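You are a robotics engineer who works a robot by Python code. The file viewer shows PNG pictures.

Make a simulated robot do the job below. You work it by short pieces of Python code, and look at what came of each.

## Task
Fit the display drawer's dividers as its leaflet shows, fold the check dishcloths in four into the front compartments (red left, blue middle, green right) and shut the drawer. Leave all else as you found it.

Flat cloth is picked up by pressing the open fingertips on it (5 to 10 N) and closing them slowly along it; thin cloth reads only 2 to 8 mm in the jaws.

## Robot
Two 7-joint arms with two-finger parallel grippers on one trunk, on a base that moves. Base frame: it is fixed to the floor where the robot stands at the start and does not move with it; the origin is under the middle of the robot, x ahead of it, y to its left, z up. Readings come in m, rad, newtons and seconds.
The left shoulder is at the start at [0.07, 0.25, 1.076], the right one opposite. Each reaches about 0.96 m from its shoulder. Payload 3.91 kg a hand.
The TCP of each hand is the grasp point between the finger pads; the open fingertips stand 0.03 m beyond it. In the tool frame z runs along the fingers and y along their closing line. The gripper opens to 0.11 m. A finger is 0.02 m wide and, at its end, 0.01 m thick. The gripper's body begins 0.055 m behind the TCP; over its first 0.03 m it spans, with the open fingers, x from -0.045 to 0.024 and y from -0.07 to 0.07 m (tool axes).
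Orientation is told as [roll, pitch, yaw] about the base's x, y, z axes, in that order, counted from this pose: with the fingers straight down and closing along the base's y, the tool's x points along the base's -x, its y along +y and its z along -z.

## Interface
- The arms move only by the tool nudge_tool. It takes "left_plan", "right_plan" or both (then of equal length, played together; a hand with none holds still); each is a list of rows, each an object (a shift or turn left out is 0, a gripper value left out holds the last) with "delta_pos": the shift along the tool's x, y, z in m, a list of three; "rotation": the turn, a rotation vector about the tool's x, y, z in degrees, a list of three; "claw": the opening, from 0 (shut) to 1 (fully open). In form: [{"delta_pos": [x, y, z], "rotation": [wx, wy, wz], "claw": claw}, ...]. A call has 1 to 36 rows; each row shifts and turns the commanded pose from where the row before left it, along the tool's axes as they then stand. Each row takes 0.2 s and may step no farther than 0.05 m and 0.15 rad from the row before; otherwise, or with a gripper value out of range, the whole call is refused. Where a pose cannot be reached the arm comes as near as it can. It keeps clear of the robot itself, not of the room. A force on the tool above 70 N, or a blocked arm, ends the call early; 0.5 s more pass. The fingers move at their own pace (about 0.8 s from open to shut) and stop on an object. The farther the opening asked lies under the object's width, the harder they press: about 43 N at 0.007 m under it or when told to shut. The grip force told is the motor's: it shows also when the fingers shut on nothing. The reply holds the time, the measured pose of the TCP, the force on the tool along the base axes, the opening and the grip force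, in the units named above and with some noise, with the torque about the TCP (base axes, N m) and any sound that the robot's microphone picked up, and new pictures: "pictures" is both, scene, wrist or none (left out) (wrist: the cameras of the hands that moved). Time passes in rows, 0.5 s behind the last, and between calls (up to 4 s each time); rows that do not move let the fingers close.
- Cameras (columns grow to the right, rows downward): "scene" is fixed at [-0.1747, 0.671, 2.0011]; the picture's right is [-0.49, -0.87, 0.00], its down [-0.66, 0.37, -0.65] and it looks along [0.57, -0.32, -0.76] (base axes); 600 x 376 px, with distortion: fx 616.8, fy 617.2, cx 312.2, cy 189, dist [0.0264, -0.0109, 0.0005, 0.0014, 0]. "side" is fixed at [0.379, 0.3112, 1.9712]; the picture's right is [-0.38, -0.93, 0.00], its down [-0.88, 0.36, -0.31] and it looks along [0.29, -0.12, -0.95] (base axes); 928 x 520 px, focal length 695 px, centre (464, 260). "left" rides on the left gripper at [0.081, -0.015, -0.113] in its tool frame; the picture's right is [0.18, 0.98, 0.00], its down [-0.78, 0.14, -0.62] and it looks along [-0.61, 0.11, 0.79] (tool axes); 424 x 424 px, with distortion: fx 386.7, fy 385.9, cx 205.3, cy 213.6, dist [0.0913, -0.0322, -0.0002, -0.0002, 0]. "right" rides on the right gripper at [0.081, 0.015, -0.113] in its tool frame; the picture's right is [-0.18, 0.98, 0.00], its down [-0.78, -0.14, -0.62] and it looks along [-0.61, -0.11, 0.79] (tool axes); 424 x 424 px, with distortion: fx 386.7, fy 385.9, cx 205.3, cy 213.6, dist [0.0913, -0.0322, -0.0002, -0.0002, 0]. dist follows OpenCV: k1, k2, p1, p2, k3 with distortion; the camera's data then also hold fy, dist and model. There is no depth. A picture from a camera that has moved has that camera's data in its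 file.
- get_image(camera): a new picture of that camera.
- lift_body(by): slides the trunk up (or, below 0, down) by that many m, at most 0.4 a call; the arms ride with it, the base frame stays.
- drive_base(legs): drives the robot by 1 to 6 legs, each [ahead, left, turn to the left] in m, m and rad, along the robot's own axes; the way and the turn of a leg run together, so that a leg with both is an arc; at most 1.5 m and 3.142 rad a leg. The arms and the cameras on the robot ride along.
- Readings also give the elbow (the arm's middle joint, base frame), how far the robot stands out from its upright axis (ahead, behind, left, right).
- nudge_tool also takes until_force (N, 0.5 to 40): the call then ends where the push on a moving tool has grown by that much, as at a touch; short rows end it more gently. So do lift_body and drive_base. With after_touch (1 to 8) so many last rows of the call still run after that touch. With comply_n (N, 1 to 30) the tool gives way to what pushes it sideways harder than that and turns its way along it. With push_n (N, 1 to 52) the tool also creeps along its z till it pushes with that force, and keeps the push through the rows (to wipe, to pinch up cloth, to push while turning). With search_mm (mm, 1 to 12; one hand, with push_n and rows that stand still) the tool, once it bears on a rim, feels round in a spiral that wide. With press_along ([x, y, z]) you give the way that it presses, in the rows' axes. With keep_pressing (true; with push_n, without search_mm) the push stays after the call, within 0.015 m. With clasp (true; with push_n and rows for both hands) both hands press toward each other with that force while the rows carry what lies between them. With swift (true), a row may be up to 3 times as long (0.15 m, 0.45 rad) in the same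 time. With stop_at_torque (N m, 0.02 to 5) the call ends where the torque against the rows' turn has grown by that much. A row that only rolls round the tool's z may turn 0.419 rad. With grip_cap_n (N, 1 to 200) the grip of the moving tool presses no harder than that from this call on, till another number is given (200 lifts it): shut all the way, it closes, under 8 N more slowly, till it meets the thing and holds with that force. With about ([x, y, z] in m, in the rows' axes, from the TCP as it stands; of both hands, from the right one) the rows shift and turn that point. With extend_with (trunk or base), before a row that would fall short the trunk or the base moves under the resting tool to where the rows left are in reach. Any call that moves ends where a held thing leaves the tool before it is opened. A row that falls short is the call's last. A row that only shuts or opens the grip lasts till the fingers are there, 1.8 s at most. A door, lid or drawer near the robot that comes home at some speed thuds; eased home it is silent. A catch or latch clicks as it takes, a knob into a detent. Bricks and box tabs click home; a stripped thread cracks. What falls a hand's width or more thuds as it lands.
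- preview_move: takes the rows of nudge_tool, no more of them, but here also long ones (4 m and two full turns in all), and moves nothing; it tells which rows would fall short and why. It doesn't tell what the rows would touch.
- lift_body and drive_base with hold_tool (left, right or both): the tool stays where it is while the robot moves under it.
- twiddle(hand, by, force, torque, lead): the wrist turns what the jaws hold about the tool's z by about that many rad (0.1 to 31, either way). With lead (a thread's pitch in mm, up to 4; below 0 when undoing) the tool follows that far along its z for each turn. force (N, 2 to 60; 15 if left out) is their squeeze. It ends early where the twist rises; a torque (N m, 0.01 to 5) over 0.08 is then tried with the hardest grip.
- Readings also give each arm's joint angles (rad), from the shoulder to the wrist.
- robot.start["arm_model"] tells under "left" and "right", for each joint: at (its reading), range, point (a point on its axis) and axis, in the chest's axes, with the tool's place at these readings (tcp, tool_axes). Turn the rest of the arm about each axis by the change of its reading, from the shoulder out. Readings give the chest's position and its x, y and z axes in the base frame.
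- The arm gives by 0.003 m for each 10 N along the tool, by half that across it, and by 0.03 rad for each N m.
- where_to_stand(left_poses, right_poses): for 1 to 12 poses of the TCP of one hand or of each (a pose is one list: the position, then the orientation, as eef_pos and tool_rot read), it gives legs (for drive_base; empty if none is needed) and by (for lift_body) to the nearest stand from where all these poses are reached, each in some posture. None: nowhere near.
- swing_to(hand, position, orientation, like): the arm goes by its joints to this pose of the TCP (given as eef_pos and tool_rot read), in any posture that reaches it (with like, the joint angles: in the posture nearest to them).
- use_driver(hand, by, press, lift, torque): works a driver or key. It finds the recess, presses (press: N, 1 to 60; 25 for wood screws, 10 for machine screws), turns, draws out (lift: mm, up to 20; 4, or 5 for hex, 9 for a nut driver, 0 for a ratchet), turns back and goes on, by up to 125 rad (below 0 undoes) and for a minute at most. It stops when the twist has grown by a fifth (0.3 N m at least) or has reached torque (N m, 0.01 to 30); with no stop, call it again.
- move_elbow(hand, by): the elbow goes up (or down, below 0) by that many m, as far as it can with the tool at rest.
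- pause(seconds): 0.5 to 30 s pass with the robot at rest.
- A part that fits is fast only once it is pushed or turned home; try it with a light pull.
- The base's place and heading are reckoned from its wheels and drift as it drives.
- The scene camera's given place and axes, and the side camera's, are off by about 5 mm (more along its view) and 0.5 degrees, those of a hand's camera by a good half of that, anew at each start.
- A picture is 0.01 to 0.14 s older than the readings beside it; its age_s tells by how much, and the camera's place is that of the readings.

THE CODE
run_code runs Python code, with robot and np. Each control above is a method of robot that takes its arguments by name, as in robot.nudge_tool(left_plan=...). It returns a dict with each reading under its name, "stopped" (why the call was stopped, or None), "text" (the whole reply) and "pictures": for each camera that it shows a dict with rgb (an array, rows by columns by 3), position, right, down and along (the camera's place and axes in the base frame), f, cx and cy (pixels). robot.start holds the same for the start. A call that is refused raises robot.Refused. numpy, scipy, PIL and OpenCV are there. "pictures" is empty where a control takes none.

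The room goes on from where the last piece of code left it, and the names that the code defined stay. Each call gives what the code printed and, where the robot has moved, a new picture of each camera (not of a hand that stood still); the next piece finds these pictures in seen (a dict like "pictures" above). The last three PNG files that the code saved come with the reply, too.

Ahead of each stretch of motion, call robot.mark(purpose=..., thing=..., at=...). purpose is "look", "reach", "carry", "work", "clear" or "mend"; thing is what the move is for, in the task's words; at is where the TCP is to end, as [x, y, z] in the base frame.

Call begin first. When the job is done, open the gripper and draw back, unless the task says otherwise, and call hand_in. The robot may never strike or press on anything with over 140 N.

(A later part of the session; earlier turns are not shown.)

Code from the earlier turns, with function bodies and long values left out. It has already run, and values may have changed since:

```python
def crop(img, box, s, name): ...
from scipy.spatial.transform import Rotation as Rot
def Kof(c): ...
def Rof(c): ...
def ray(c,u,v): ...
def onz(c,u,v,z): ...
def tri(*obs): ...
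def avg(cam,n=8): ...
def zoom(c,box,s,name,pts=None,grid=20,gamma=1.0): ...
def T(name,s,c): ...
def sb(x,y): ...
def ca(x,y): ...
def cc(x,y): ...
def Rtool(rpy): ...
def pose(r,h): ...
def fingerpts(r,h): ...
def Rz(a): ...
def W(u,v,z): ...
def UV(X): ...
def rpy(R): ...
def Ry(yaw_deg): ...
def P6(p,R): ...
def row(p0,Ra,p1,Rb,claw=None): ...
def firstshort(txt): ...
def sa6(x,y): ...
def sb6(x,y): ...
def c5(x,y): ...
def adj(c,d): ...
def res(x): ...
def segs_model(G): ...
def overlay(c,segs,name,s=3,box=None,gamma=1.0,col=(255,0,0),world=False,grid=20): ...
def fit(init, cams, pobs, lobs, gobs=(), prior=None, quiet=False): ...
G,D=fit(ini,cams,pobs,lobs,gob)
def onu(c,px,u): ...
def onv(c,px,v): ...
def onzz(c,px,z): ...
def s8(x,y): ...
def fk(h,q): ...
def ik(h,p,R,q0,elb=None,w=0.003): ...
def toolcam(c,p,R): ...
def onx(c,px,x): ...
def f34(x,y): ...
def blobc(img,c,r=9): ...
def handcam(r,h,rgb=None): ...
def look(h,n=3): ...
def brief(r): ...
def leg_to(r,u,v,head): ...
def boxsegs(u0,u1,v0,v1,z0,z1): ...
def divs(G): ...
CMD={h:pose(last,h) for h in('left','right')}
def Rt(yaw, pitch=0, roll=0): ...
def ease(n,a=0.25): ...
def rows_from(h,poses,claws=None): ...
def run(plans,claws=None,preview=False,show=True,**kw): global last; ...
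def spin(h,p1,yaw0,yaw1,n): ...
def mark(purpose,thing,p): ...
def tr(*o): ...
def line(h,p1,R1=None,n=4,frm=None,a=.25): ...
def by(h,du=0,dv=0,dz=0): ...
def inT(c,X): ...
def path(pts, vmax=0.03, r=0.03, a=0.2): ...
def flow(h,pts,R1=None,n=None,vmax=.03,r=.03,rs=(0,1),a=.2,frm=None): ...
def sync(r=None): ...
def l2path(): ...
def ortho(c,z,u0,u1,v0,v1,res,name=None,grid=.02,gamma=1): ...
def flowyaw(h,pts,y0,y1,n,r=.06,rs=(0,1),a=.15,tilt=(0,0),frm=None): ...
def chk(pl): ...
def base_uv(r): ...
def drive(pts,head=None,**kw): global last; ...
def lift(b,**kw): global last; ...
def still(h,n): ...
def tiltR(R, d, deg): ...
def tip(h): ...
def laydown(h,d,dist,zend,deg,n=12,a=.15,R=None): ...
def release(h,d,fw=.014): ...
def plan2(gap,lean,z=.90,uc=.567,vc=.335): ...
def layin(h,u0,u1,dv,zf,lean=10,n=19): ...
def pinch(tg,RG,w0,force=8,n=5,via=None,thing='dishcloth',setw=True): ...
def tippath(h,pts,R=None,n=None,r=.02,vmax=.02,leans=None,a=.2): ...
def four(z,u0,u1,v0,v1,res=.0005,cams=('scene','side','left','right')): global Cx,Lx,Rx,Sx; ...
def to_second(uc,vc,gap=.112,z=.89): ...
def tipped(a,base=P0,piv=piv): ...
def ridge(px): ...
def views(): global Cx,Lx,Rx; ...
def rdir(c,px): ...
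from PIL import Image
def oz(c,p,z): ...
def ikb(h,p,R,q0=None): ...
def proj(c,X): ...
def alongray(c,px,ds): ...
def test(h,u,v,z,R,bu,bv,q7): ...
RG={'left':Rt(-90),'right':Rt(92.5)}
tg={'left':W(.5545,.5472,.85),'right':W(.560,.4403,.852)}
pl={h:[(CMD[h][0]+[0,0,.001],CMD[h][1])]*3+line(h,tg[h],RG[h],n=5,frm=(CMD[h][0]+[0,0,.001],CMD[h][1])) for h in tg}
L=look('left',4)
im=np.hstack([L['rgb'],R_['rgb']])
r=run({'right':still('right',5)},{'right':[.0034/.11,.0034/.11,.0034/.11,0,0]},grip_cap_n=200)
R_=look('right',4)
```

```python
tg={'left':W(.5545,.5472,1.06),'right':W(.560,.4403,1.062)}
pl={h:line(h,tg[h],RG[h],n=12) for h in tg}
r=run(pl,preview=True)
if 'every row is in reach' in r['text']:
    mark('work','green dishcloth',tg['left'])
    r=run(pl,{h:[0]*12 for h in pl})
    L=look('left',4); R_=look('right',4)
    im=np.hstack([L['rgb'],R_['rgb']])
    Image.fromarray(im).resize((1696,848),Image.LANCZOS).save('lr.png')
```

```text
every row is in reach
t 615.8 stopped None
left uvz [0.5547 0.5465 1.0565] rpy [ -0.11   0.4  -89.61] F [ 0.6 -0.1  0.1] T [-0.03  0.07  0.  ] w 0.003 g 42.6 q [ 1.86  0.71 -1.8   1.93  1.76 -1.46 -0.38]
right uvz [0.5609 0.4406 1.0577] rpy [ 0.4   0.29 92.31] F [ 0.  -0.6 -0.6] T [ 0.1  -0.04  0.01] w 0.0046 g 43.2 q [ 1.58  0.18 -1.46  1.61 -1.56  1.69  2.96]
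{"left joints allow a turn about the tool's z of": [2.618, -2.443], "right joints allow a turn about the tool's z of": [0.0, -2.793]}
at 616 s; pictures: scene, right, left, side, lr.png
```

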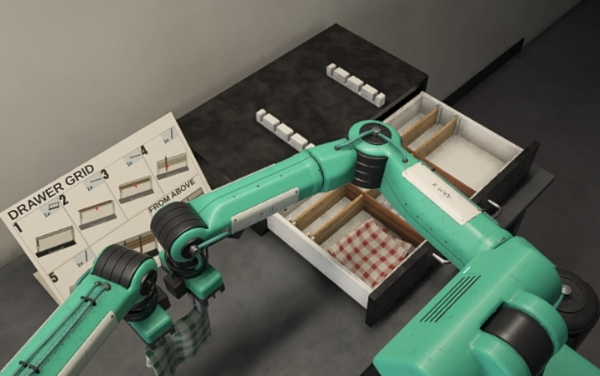

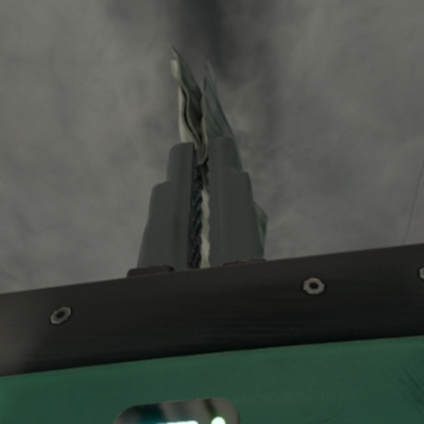

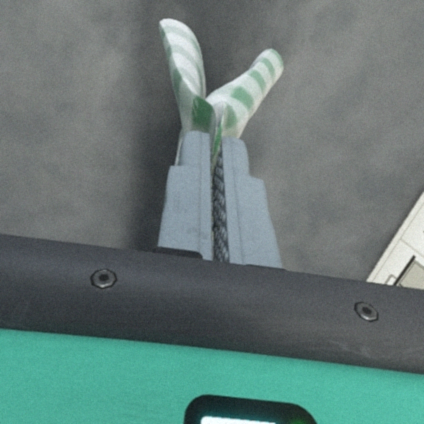

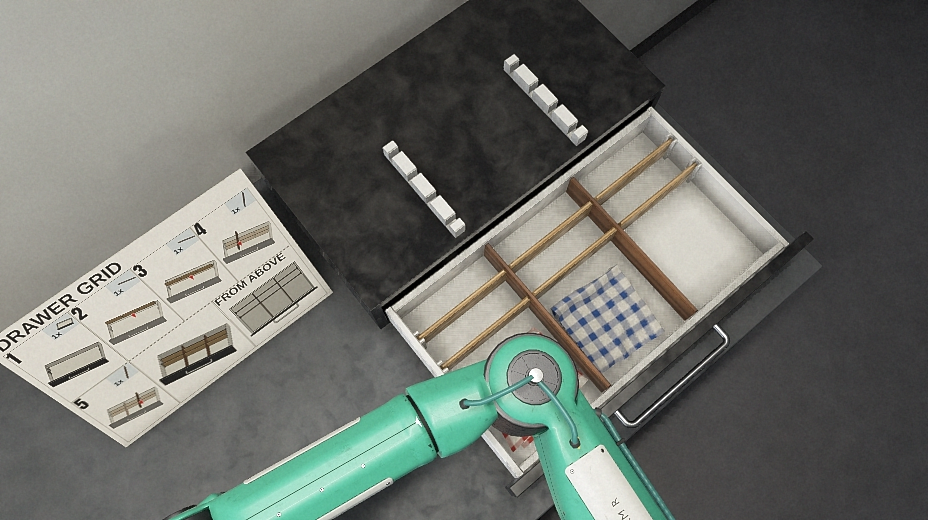

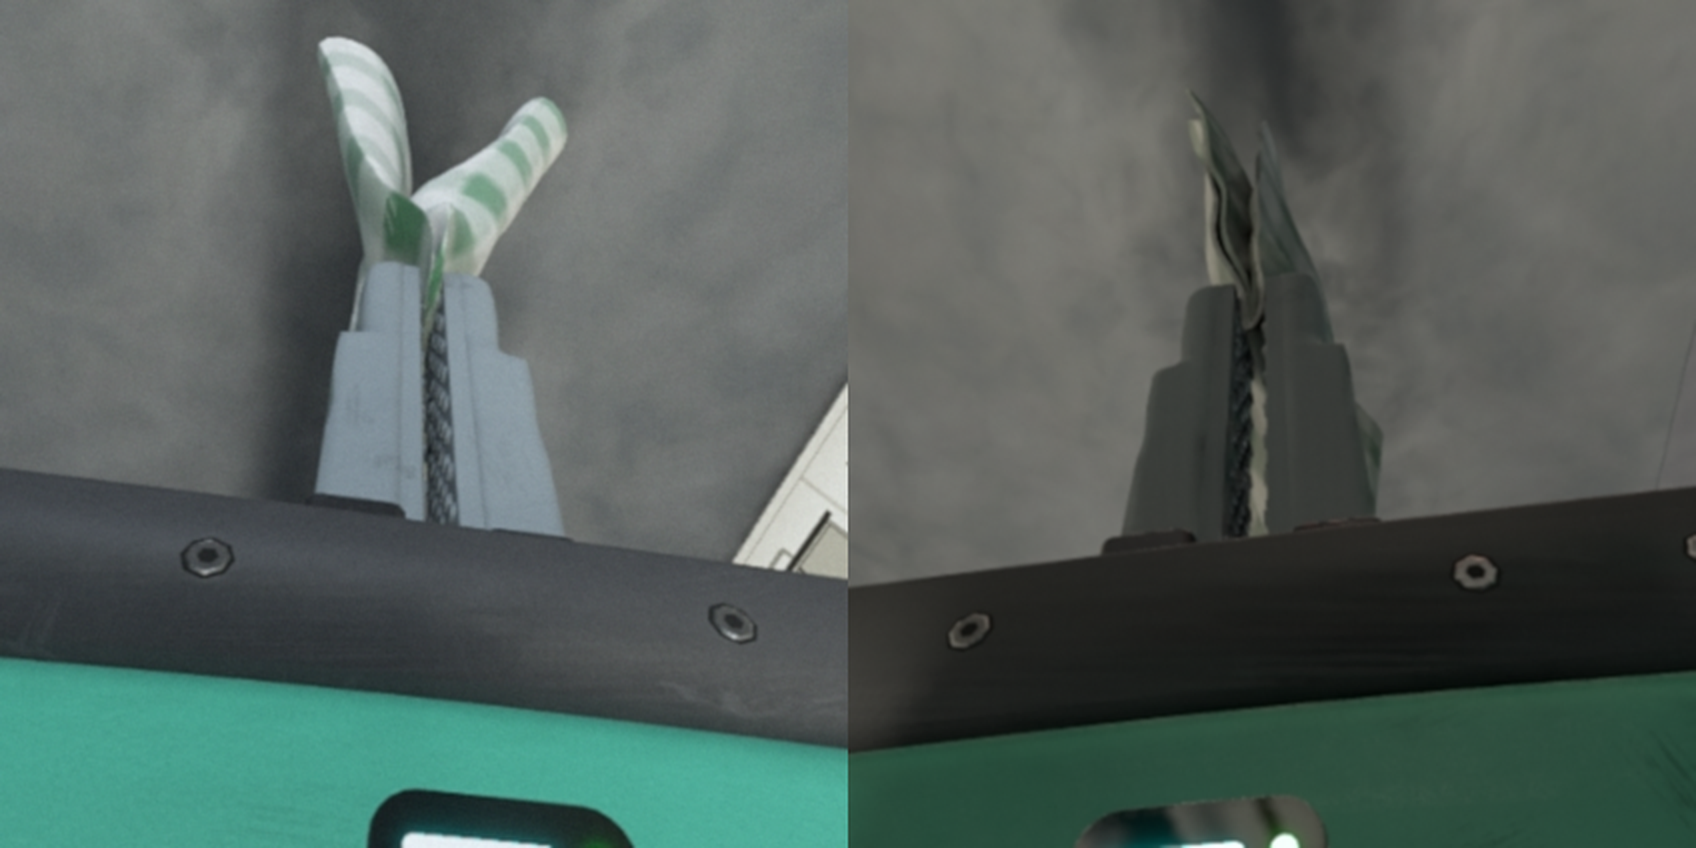

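```python
mark('carry','green dishcloth',W(.45,-.312,1.056))
r=drive([(-.086,-.474)])
four(.872,.36,.66,-.52,-.22,.0006)
```

```text
t 620.8 stopped None
left uvz [ 0.45   -0.3144  1.0566] rpy [ -0.11   0.29 -89.61] F [0.1 0.2 0.1] T [-0.06 -0.    0.01] w 0.003 g 43.1 q [ 1.86  0.71 -1.8   1.93  1.76 -1.46 -0.38]
right uvz [ 0.4558 -0.4204  1.0575] rpy [ 0.4   0.4  92.42] F [ 0.  -0.6 -0.5] T [ 0.1  -0.04  0.  ] w 0.0046 g 42.7 q [ 1.58  0.18 -1.46  1.61 -1.56  1.69  2.96]
base [-0.0887 -0.4804] -0.2275981511473799
at 621 s; pictures: scene, right, left, side, a.png
```

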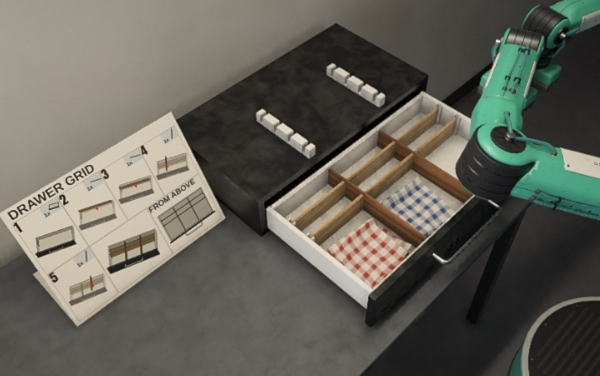

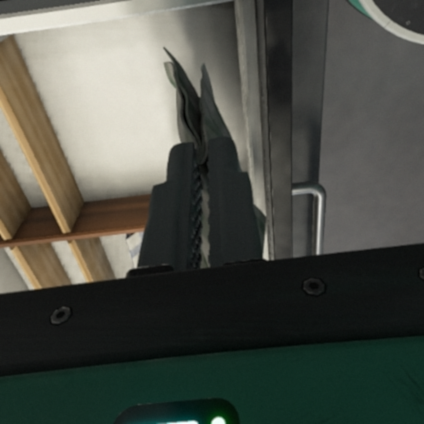

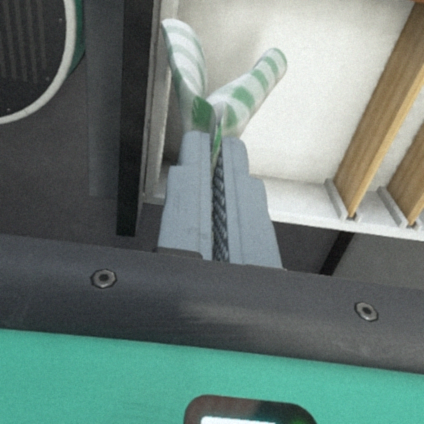

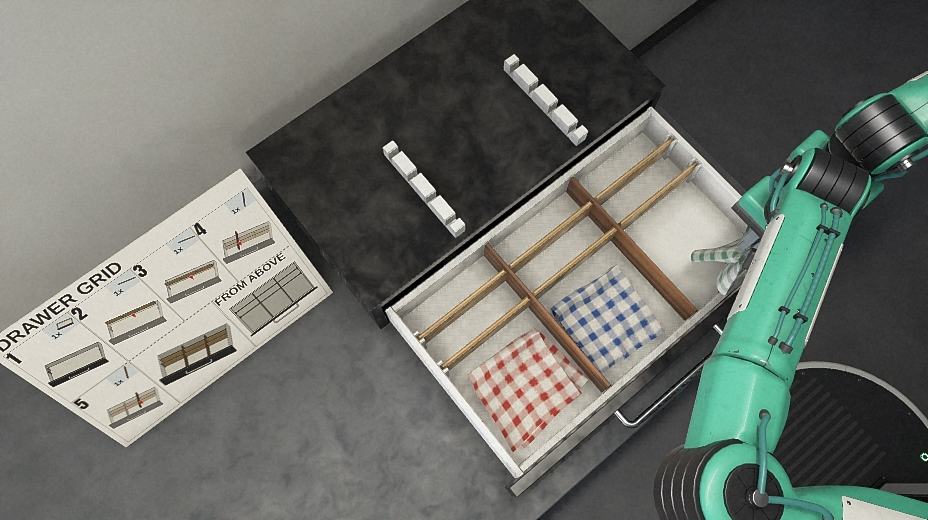

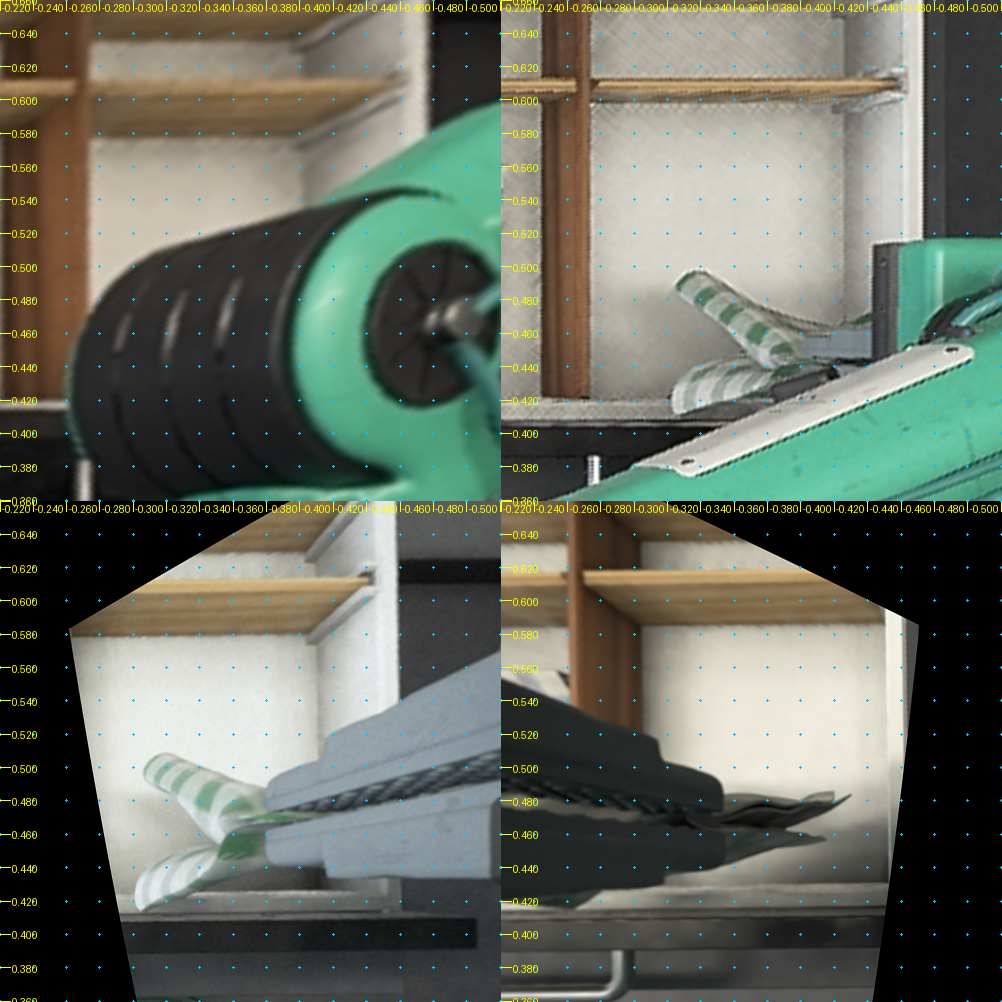

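```python
sync(); RG={'left':Rt(-90),'right':Rt(93)}
n=12; pl={}
for h,du,dz in(('left',0,0),('right',.004,.002)):
    t0=UV(tip(h)); v=t0[1]+.009
    q,s,_=path([W(*t0),W(.466+du,v,1.0+dz),W(.462+du,v,.982+dz),W(.432+du,v,.952+dz)],r=.012)
    E=Rot.from_matrix(RG[h].T@CMD[h][1]).as_rotvec(); out=[]
    for e in ease(n,.2):
        t=np.array([np.interp(e*s[-1],s,q[:,k]) for k in range(3)]); k=np.clip((e-.25)/.75,0,1)
        Rn=tiltR(RG[h]@Rot.from_rotvec(E*(1-e)).as_matrix(),(1,0),25*k); out.append((t-.03*Rn[:,2],Rn))
    pl[h]=out
chk(pl); r=run(pl,preview=True)
if 'every row is in reach' in r['text']:
    mark('carry','green dishcloth',pl['left'][-1][0])
    r=run(pl,{h:[0]*n for h in pl})
    four(.82,.38,.64,-.48,-.24,.0005)
```

```text
left 12 max step 0.0099 3.41 (8.59)
right 12 max step 0.0096 3.38 (8.59)
every row is in reach
t 623.9 stopped None
left uvz [ 0.4448 -0.306   0.9792] rpy [-25.1    0.   -89.95] F [ 0.1 -0.3  0.1] T [-0.01 -0.06 -0.01] w 0.003 g 43.2 q [ 1.68  0.64 -1.85  1.68  2.01 -1.59 -0.58]
right uvz [ 0.4485 -0.412   0.9811] rpy [24.58 -1.38 92.65] F [0.3 0.1 0. ] T [ 0.   -0.05  0.  ] w 0.0046 g 42.7 q [ 1.45  0.11 -1.52  1.35 -1.29  1.72  2.78]
{"left joints allow a turn about the tool's z of": [2.443, -2.443], "right joints allow a turn about the tool's z of": [0.175, -2.618]}
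at 624 s; pictures: scene, right, left, side, a.png
```

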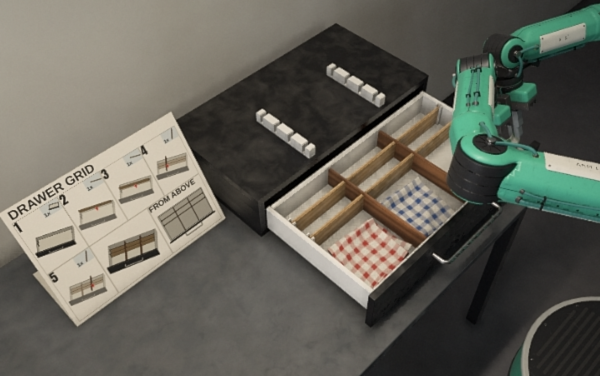

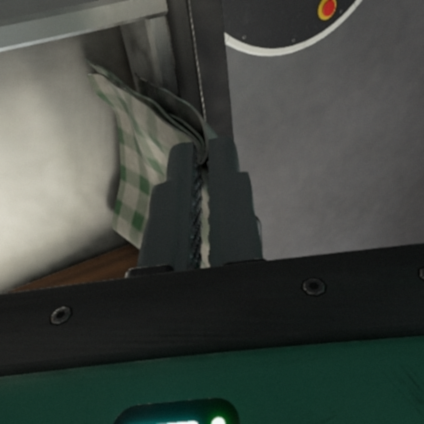

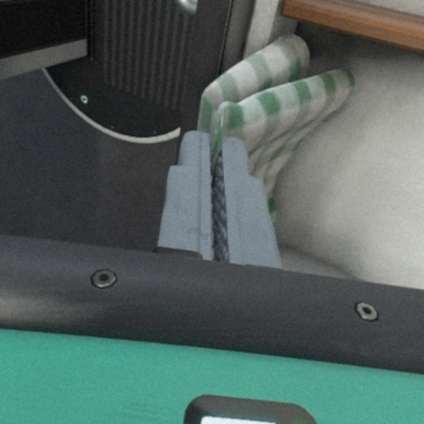

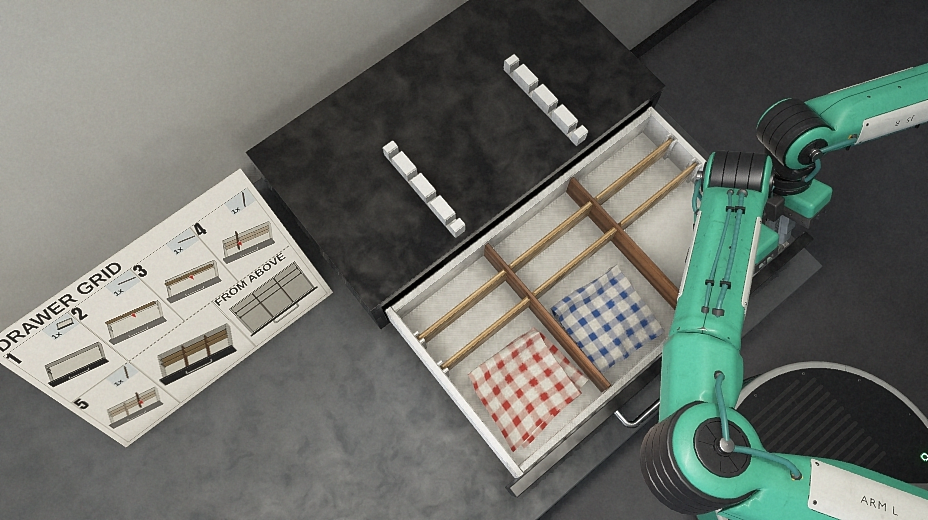

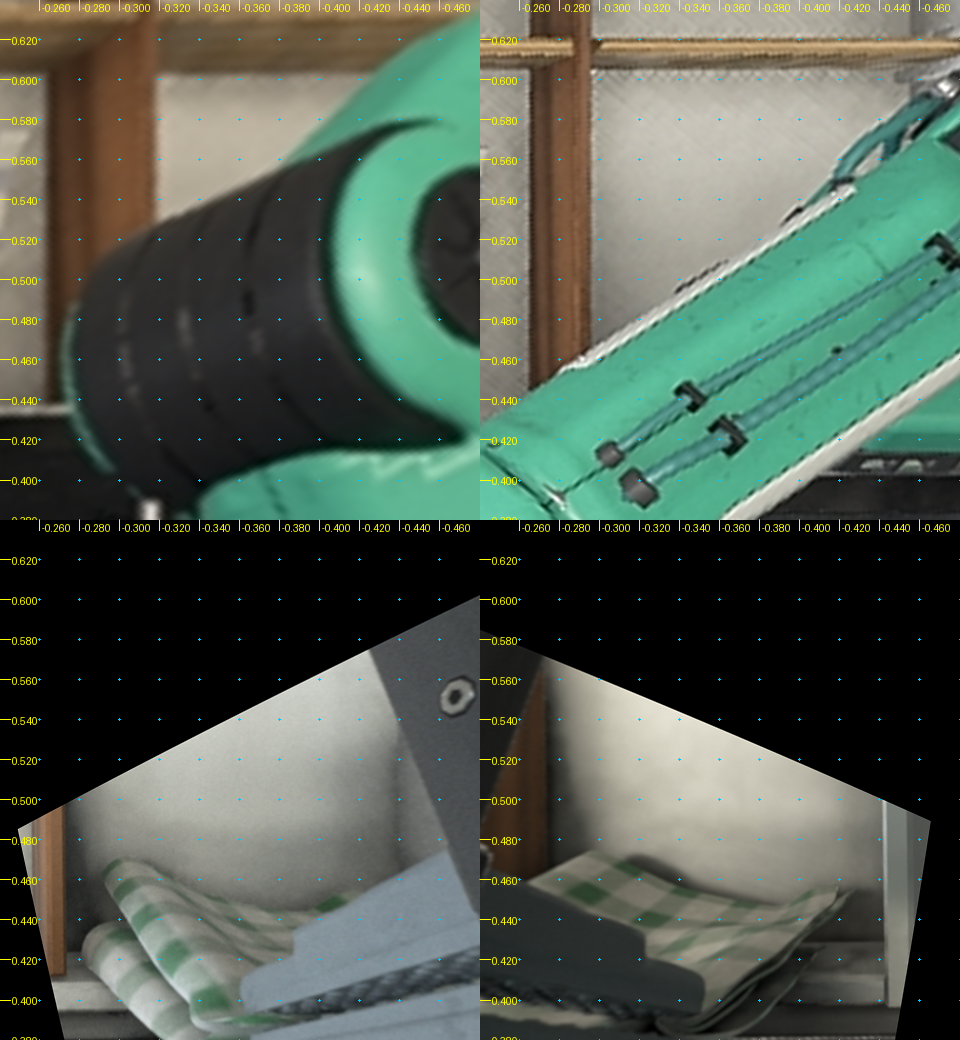

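```python
sync(); n=17; pl={}
for h,du,dz in(('left',0,0),('right',.004,.002)):
    t0=UV(tip(h)); v=t0[1]
    q,s,_=path([W(*t0),W(.437+du,v,.941+dz),W(.487+du,v,.927+dz),W(.570+du,v,.824+dz)],r=.012)
    out=[]
    for e in ease(n,.15):
        t=np.array([np.interp(e*s[-1],s,q[:,k]) for k in range(3)]); k=np.clip((e-.35)/.5,0,1)
        Rn=tiltR(RG[h],(1,0),25-21*k); out.append((t-.03*Rn[:,2],Rn))
    pl[h]=out
chk(pl); r=run(pl,preview=True)
print([ (round(UV(p+.03*R[:,2])[0],3),round(UV(p+.03*R[:,2])[2],3),round(float(np.degrees(np.arccos(-R[2,2]))))) for p,R in pl['left']])
if 'every row is in reach' in r['text']:
    mark('carry','green dishcloth',pl['left'][-1][0])
    r=run(pl,{h:[0]*n for h in pl})
    L=look('left',4); R_=look('right',4)
    im=np.hstack([L['rgb'],R_['rgb']])
    Image.fromarray(im).resize((1696,848),Image.LANCZOS).save('lr.png')
```

```text
left 17 max step 0.0133 2.87 (8.59)
right 17 max step 0.0133 2.87 (8.59)
every row is in reach
[(np.float64(0.433), np.float64(0.949), 25), (np.float64(0.438), np.float64(0.943), 25), (np.float64(0.45), np.float64(0.937), 25), (np.float64(0.463), np.float64(0.934), 25), (np.float64(0.475), np.float64(0.93), 25), (np.float64(0.487), np.float64(0.925), 25), (np.float64(0.497), np.float64(0.915), 23), (np.float64(0.505), np.float64(0.905), 20), (np.float64(0.513), np.float64(0.894), 17), (np.float64(0.522), np.float64(0.884), 14), (np.float64(0.53), np.float64(0.874), 12), (np.float64(0.538), np.float64(0.863), 9), (np.float64(0.547), np.float64(0.853), 6), (np.float64(0.555), np.float64(0.843), 4), (np.float64(0.563), np.float64(0.833), 4), (np.float64(0.568), np.float64(0.827), 4), (np.float64(0.57), np.float64(0.824), 4)]
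t 628.2 stopped None
left uvz [ 0.5717 -0.3065  0.8551] rpy [ -3.78   0.23 -90.12] F [ 0.1 -0.4  0.7] T [-0.03  0.06  0.01] w 0.003 g 42.8 q [ 1.53  0.5  -1.92  1.38  1.66 -1.25 -0.71]
right uvz [ 0.5761 -0.4123  0.8563] rpy [ 4.41 -0.11 93.16] F [-0.   0.2  1.6] T [ 0.05  0.04 -0.01] w 0.0046 g 43.6 q [ 1.38 -0.01 -1.67  0.98 -1.62  1.42  2.51]
{"left joints allow a turn about the tool's z of": [2.269, -2.443], "right joints allow a turn about the tool's z of": [0.524, -2.793]}
at 628 s; pictures: scene, right, left, side, lr.png
```

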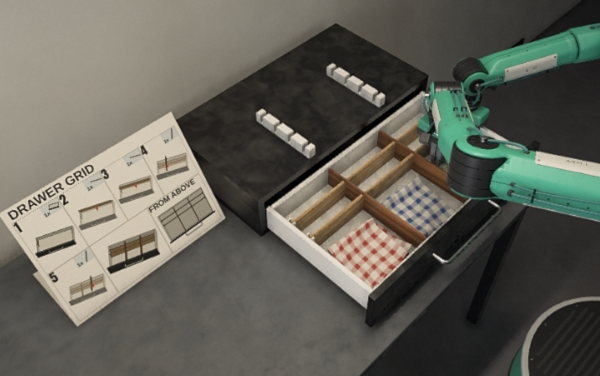

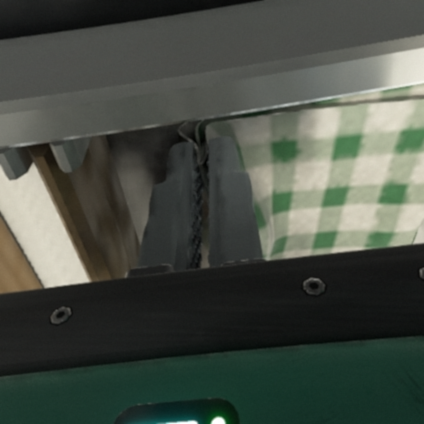

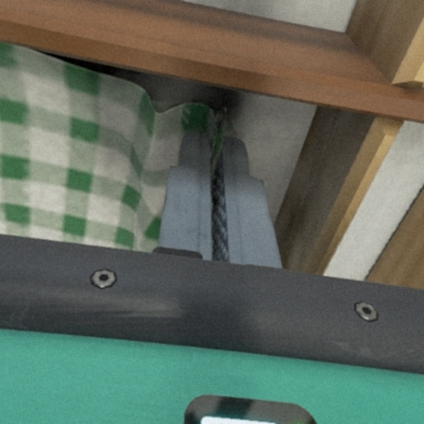

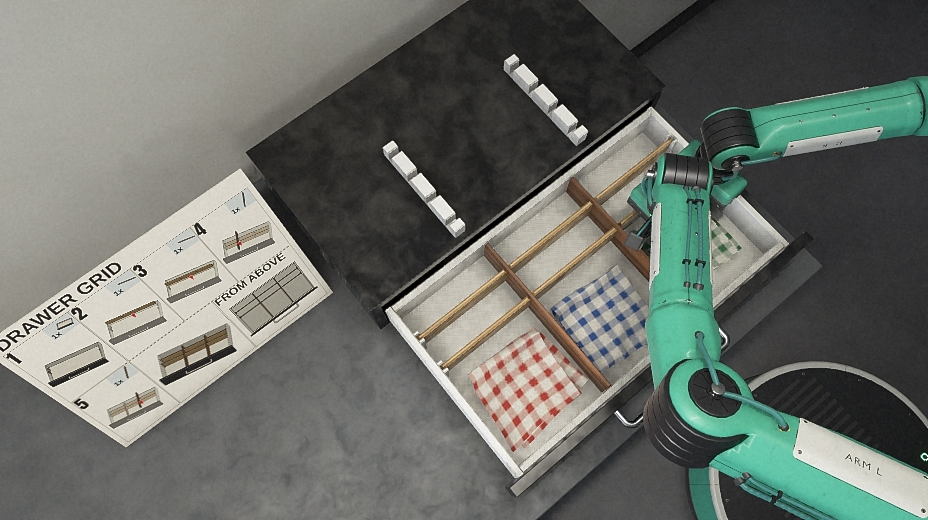

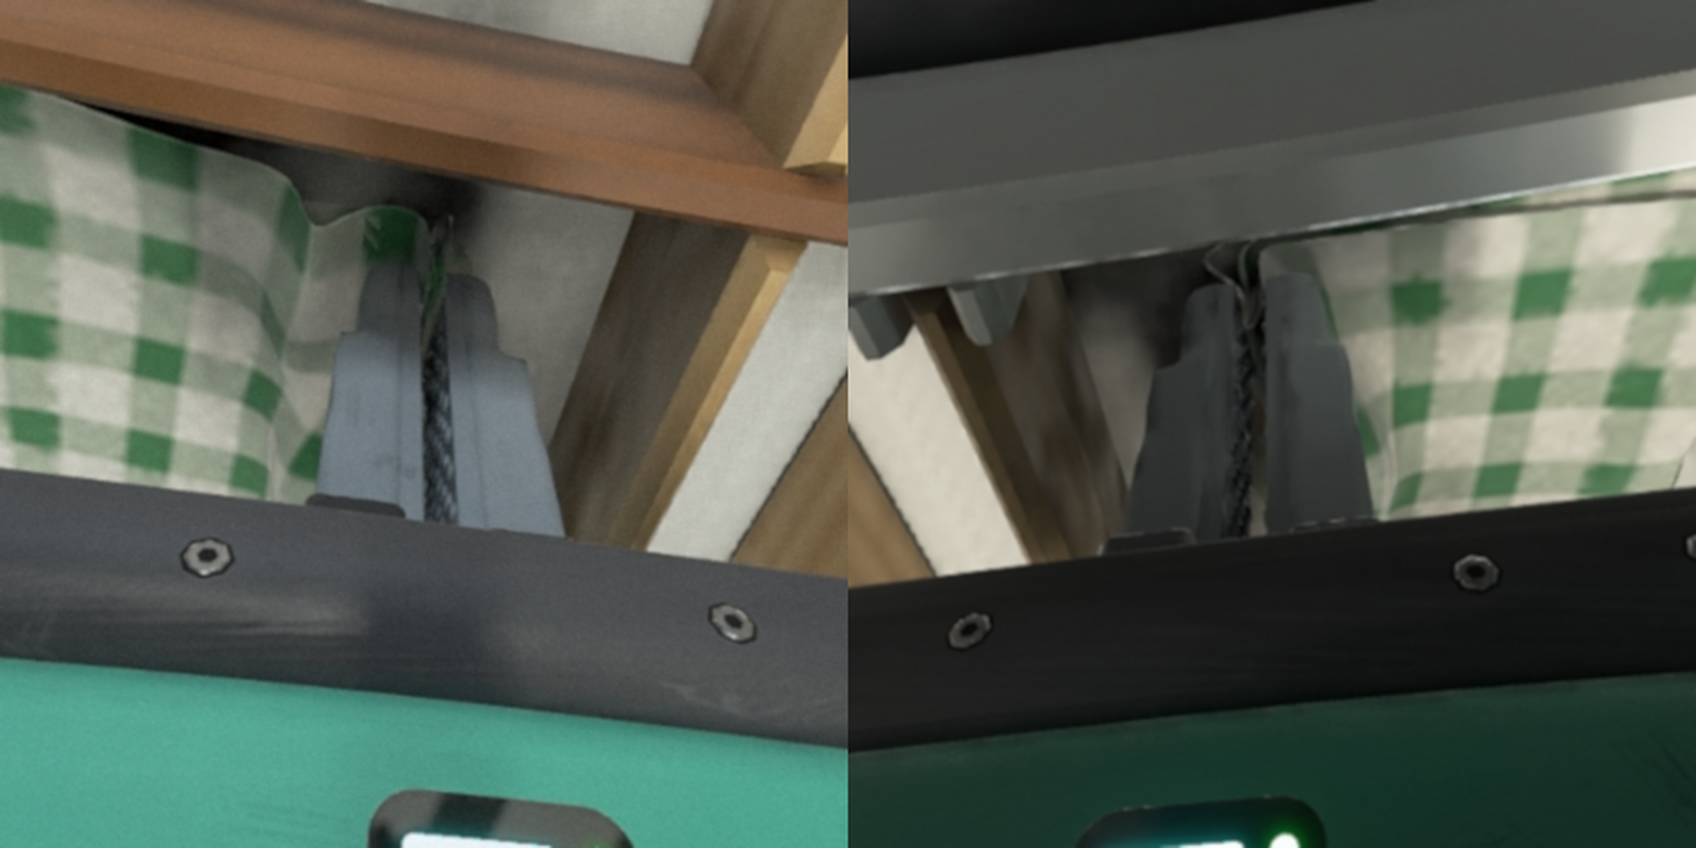

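```python
pl={}
for h in('left','right'):
    p,R=CMD[h]
    a=[(p,R),(p,R),(p+W(.000,0,.007),R),(p+W(.001,0,.018),R)]
    pl[h]=a+flow(h,[p+W(.001,0,.06),p+W(-.04,.04 if h=='left' else -.03,.15)],RG[h] if h=='left' else Rt(97),n=9,frm=a[-1],rs=(.3,1))
cl={h:[.012/.11,.017/.11,None,None,None,None,.03/.11,.05/.11]+[None]*5 for h in pl}
chk(pl)
r=run(pl,preview=True)
if 'every row is in reach' in r['text']:
    mark('clear','green dishcloth',pl['left'][-1][0])
    r=run(pl,cl)
    four(.815,.38,.64,-.49,-.23,.0005)
```

```text
left 13 max step 0.0204 0.79 (8.59)
right 13 max step 0.0199 1.12 (8.59)
every row is in reach
t 631.7 stopped None
left uvz [ 0.5318 -0.2665  1.0046] rpy [ -0.17   0.   -90.01] F [ 0.4 -0.   0.5] T [-0.02  0.03 -0.01] w 0.0506 g 0.0 q [ 1.78  0.71 -1.87  1.68  1.71 -1.4  -0.63]
right uvz [ 0.5375 -0.4421  1.0058] rpy [ 0.63 -0.11 97.18] F [ 0.3 -0.9 -0.6] T [ 0.12  0.04 -0.01] w 0.0499 g 0.0 q [ 1.58  0.18 -1.58  1.37 -1.56  1.56  2.64]
{"left joints allow a turn about the tool's z of": [2.269, -3.665], "right joints allow a turn about the tool's z of": [0.349, -5.585]}
at 632 s; pictures: scene, right, left, side, a.png
```

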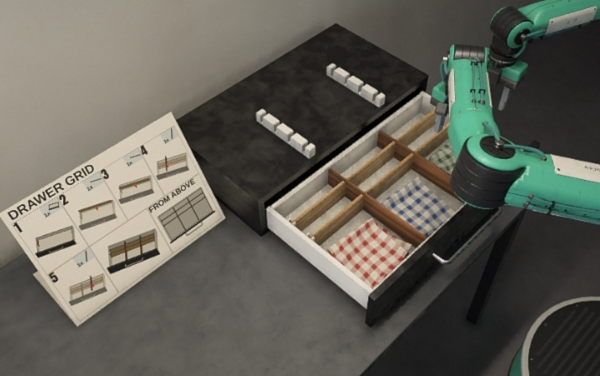

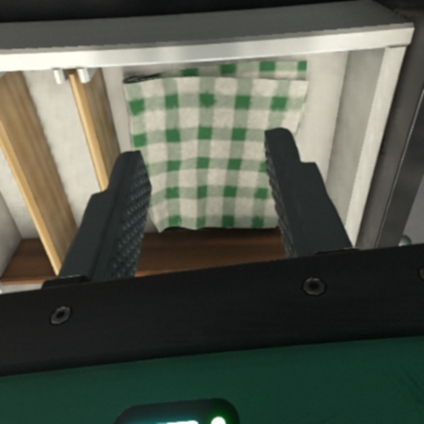

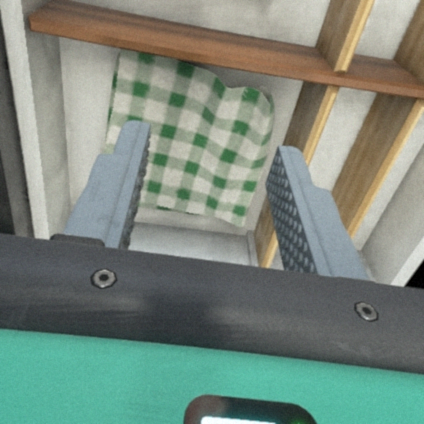

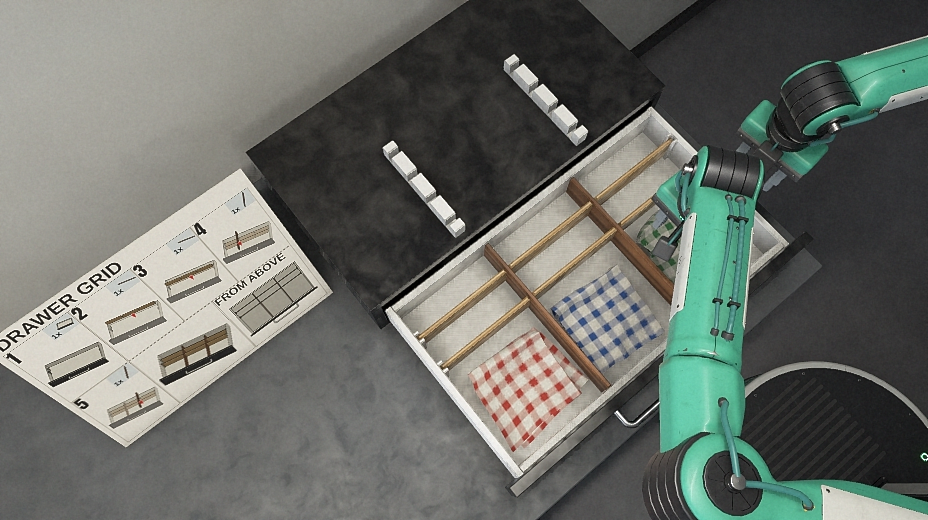

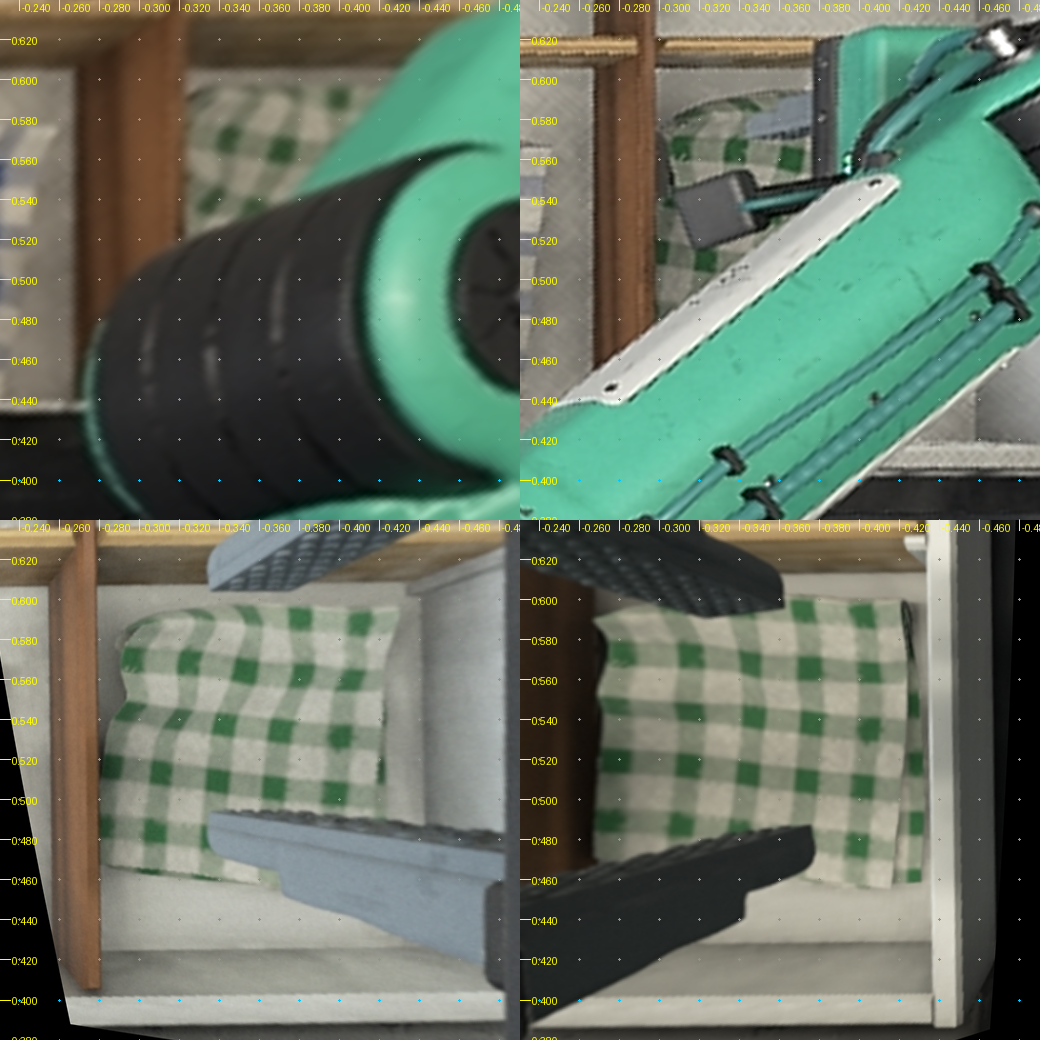

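```python
Cx=adj(avg('scene',12),D['C']); Sx=adj(avg('side',12),D['S'])
zoom(Sx,(455,255,680,465),6,'b.png',grid=0); zoom(Cx,(315,165,465,300),9,'c.png',grid=0)
ortho(Sx,.815,.40,.63,-.29,.14,.0003,'a.png',grid=.02)
```

```text
at 632 s; pictures: b.png, c.png, a.png
```

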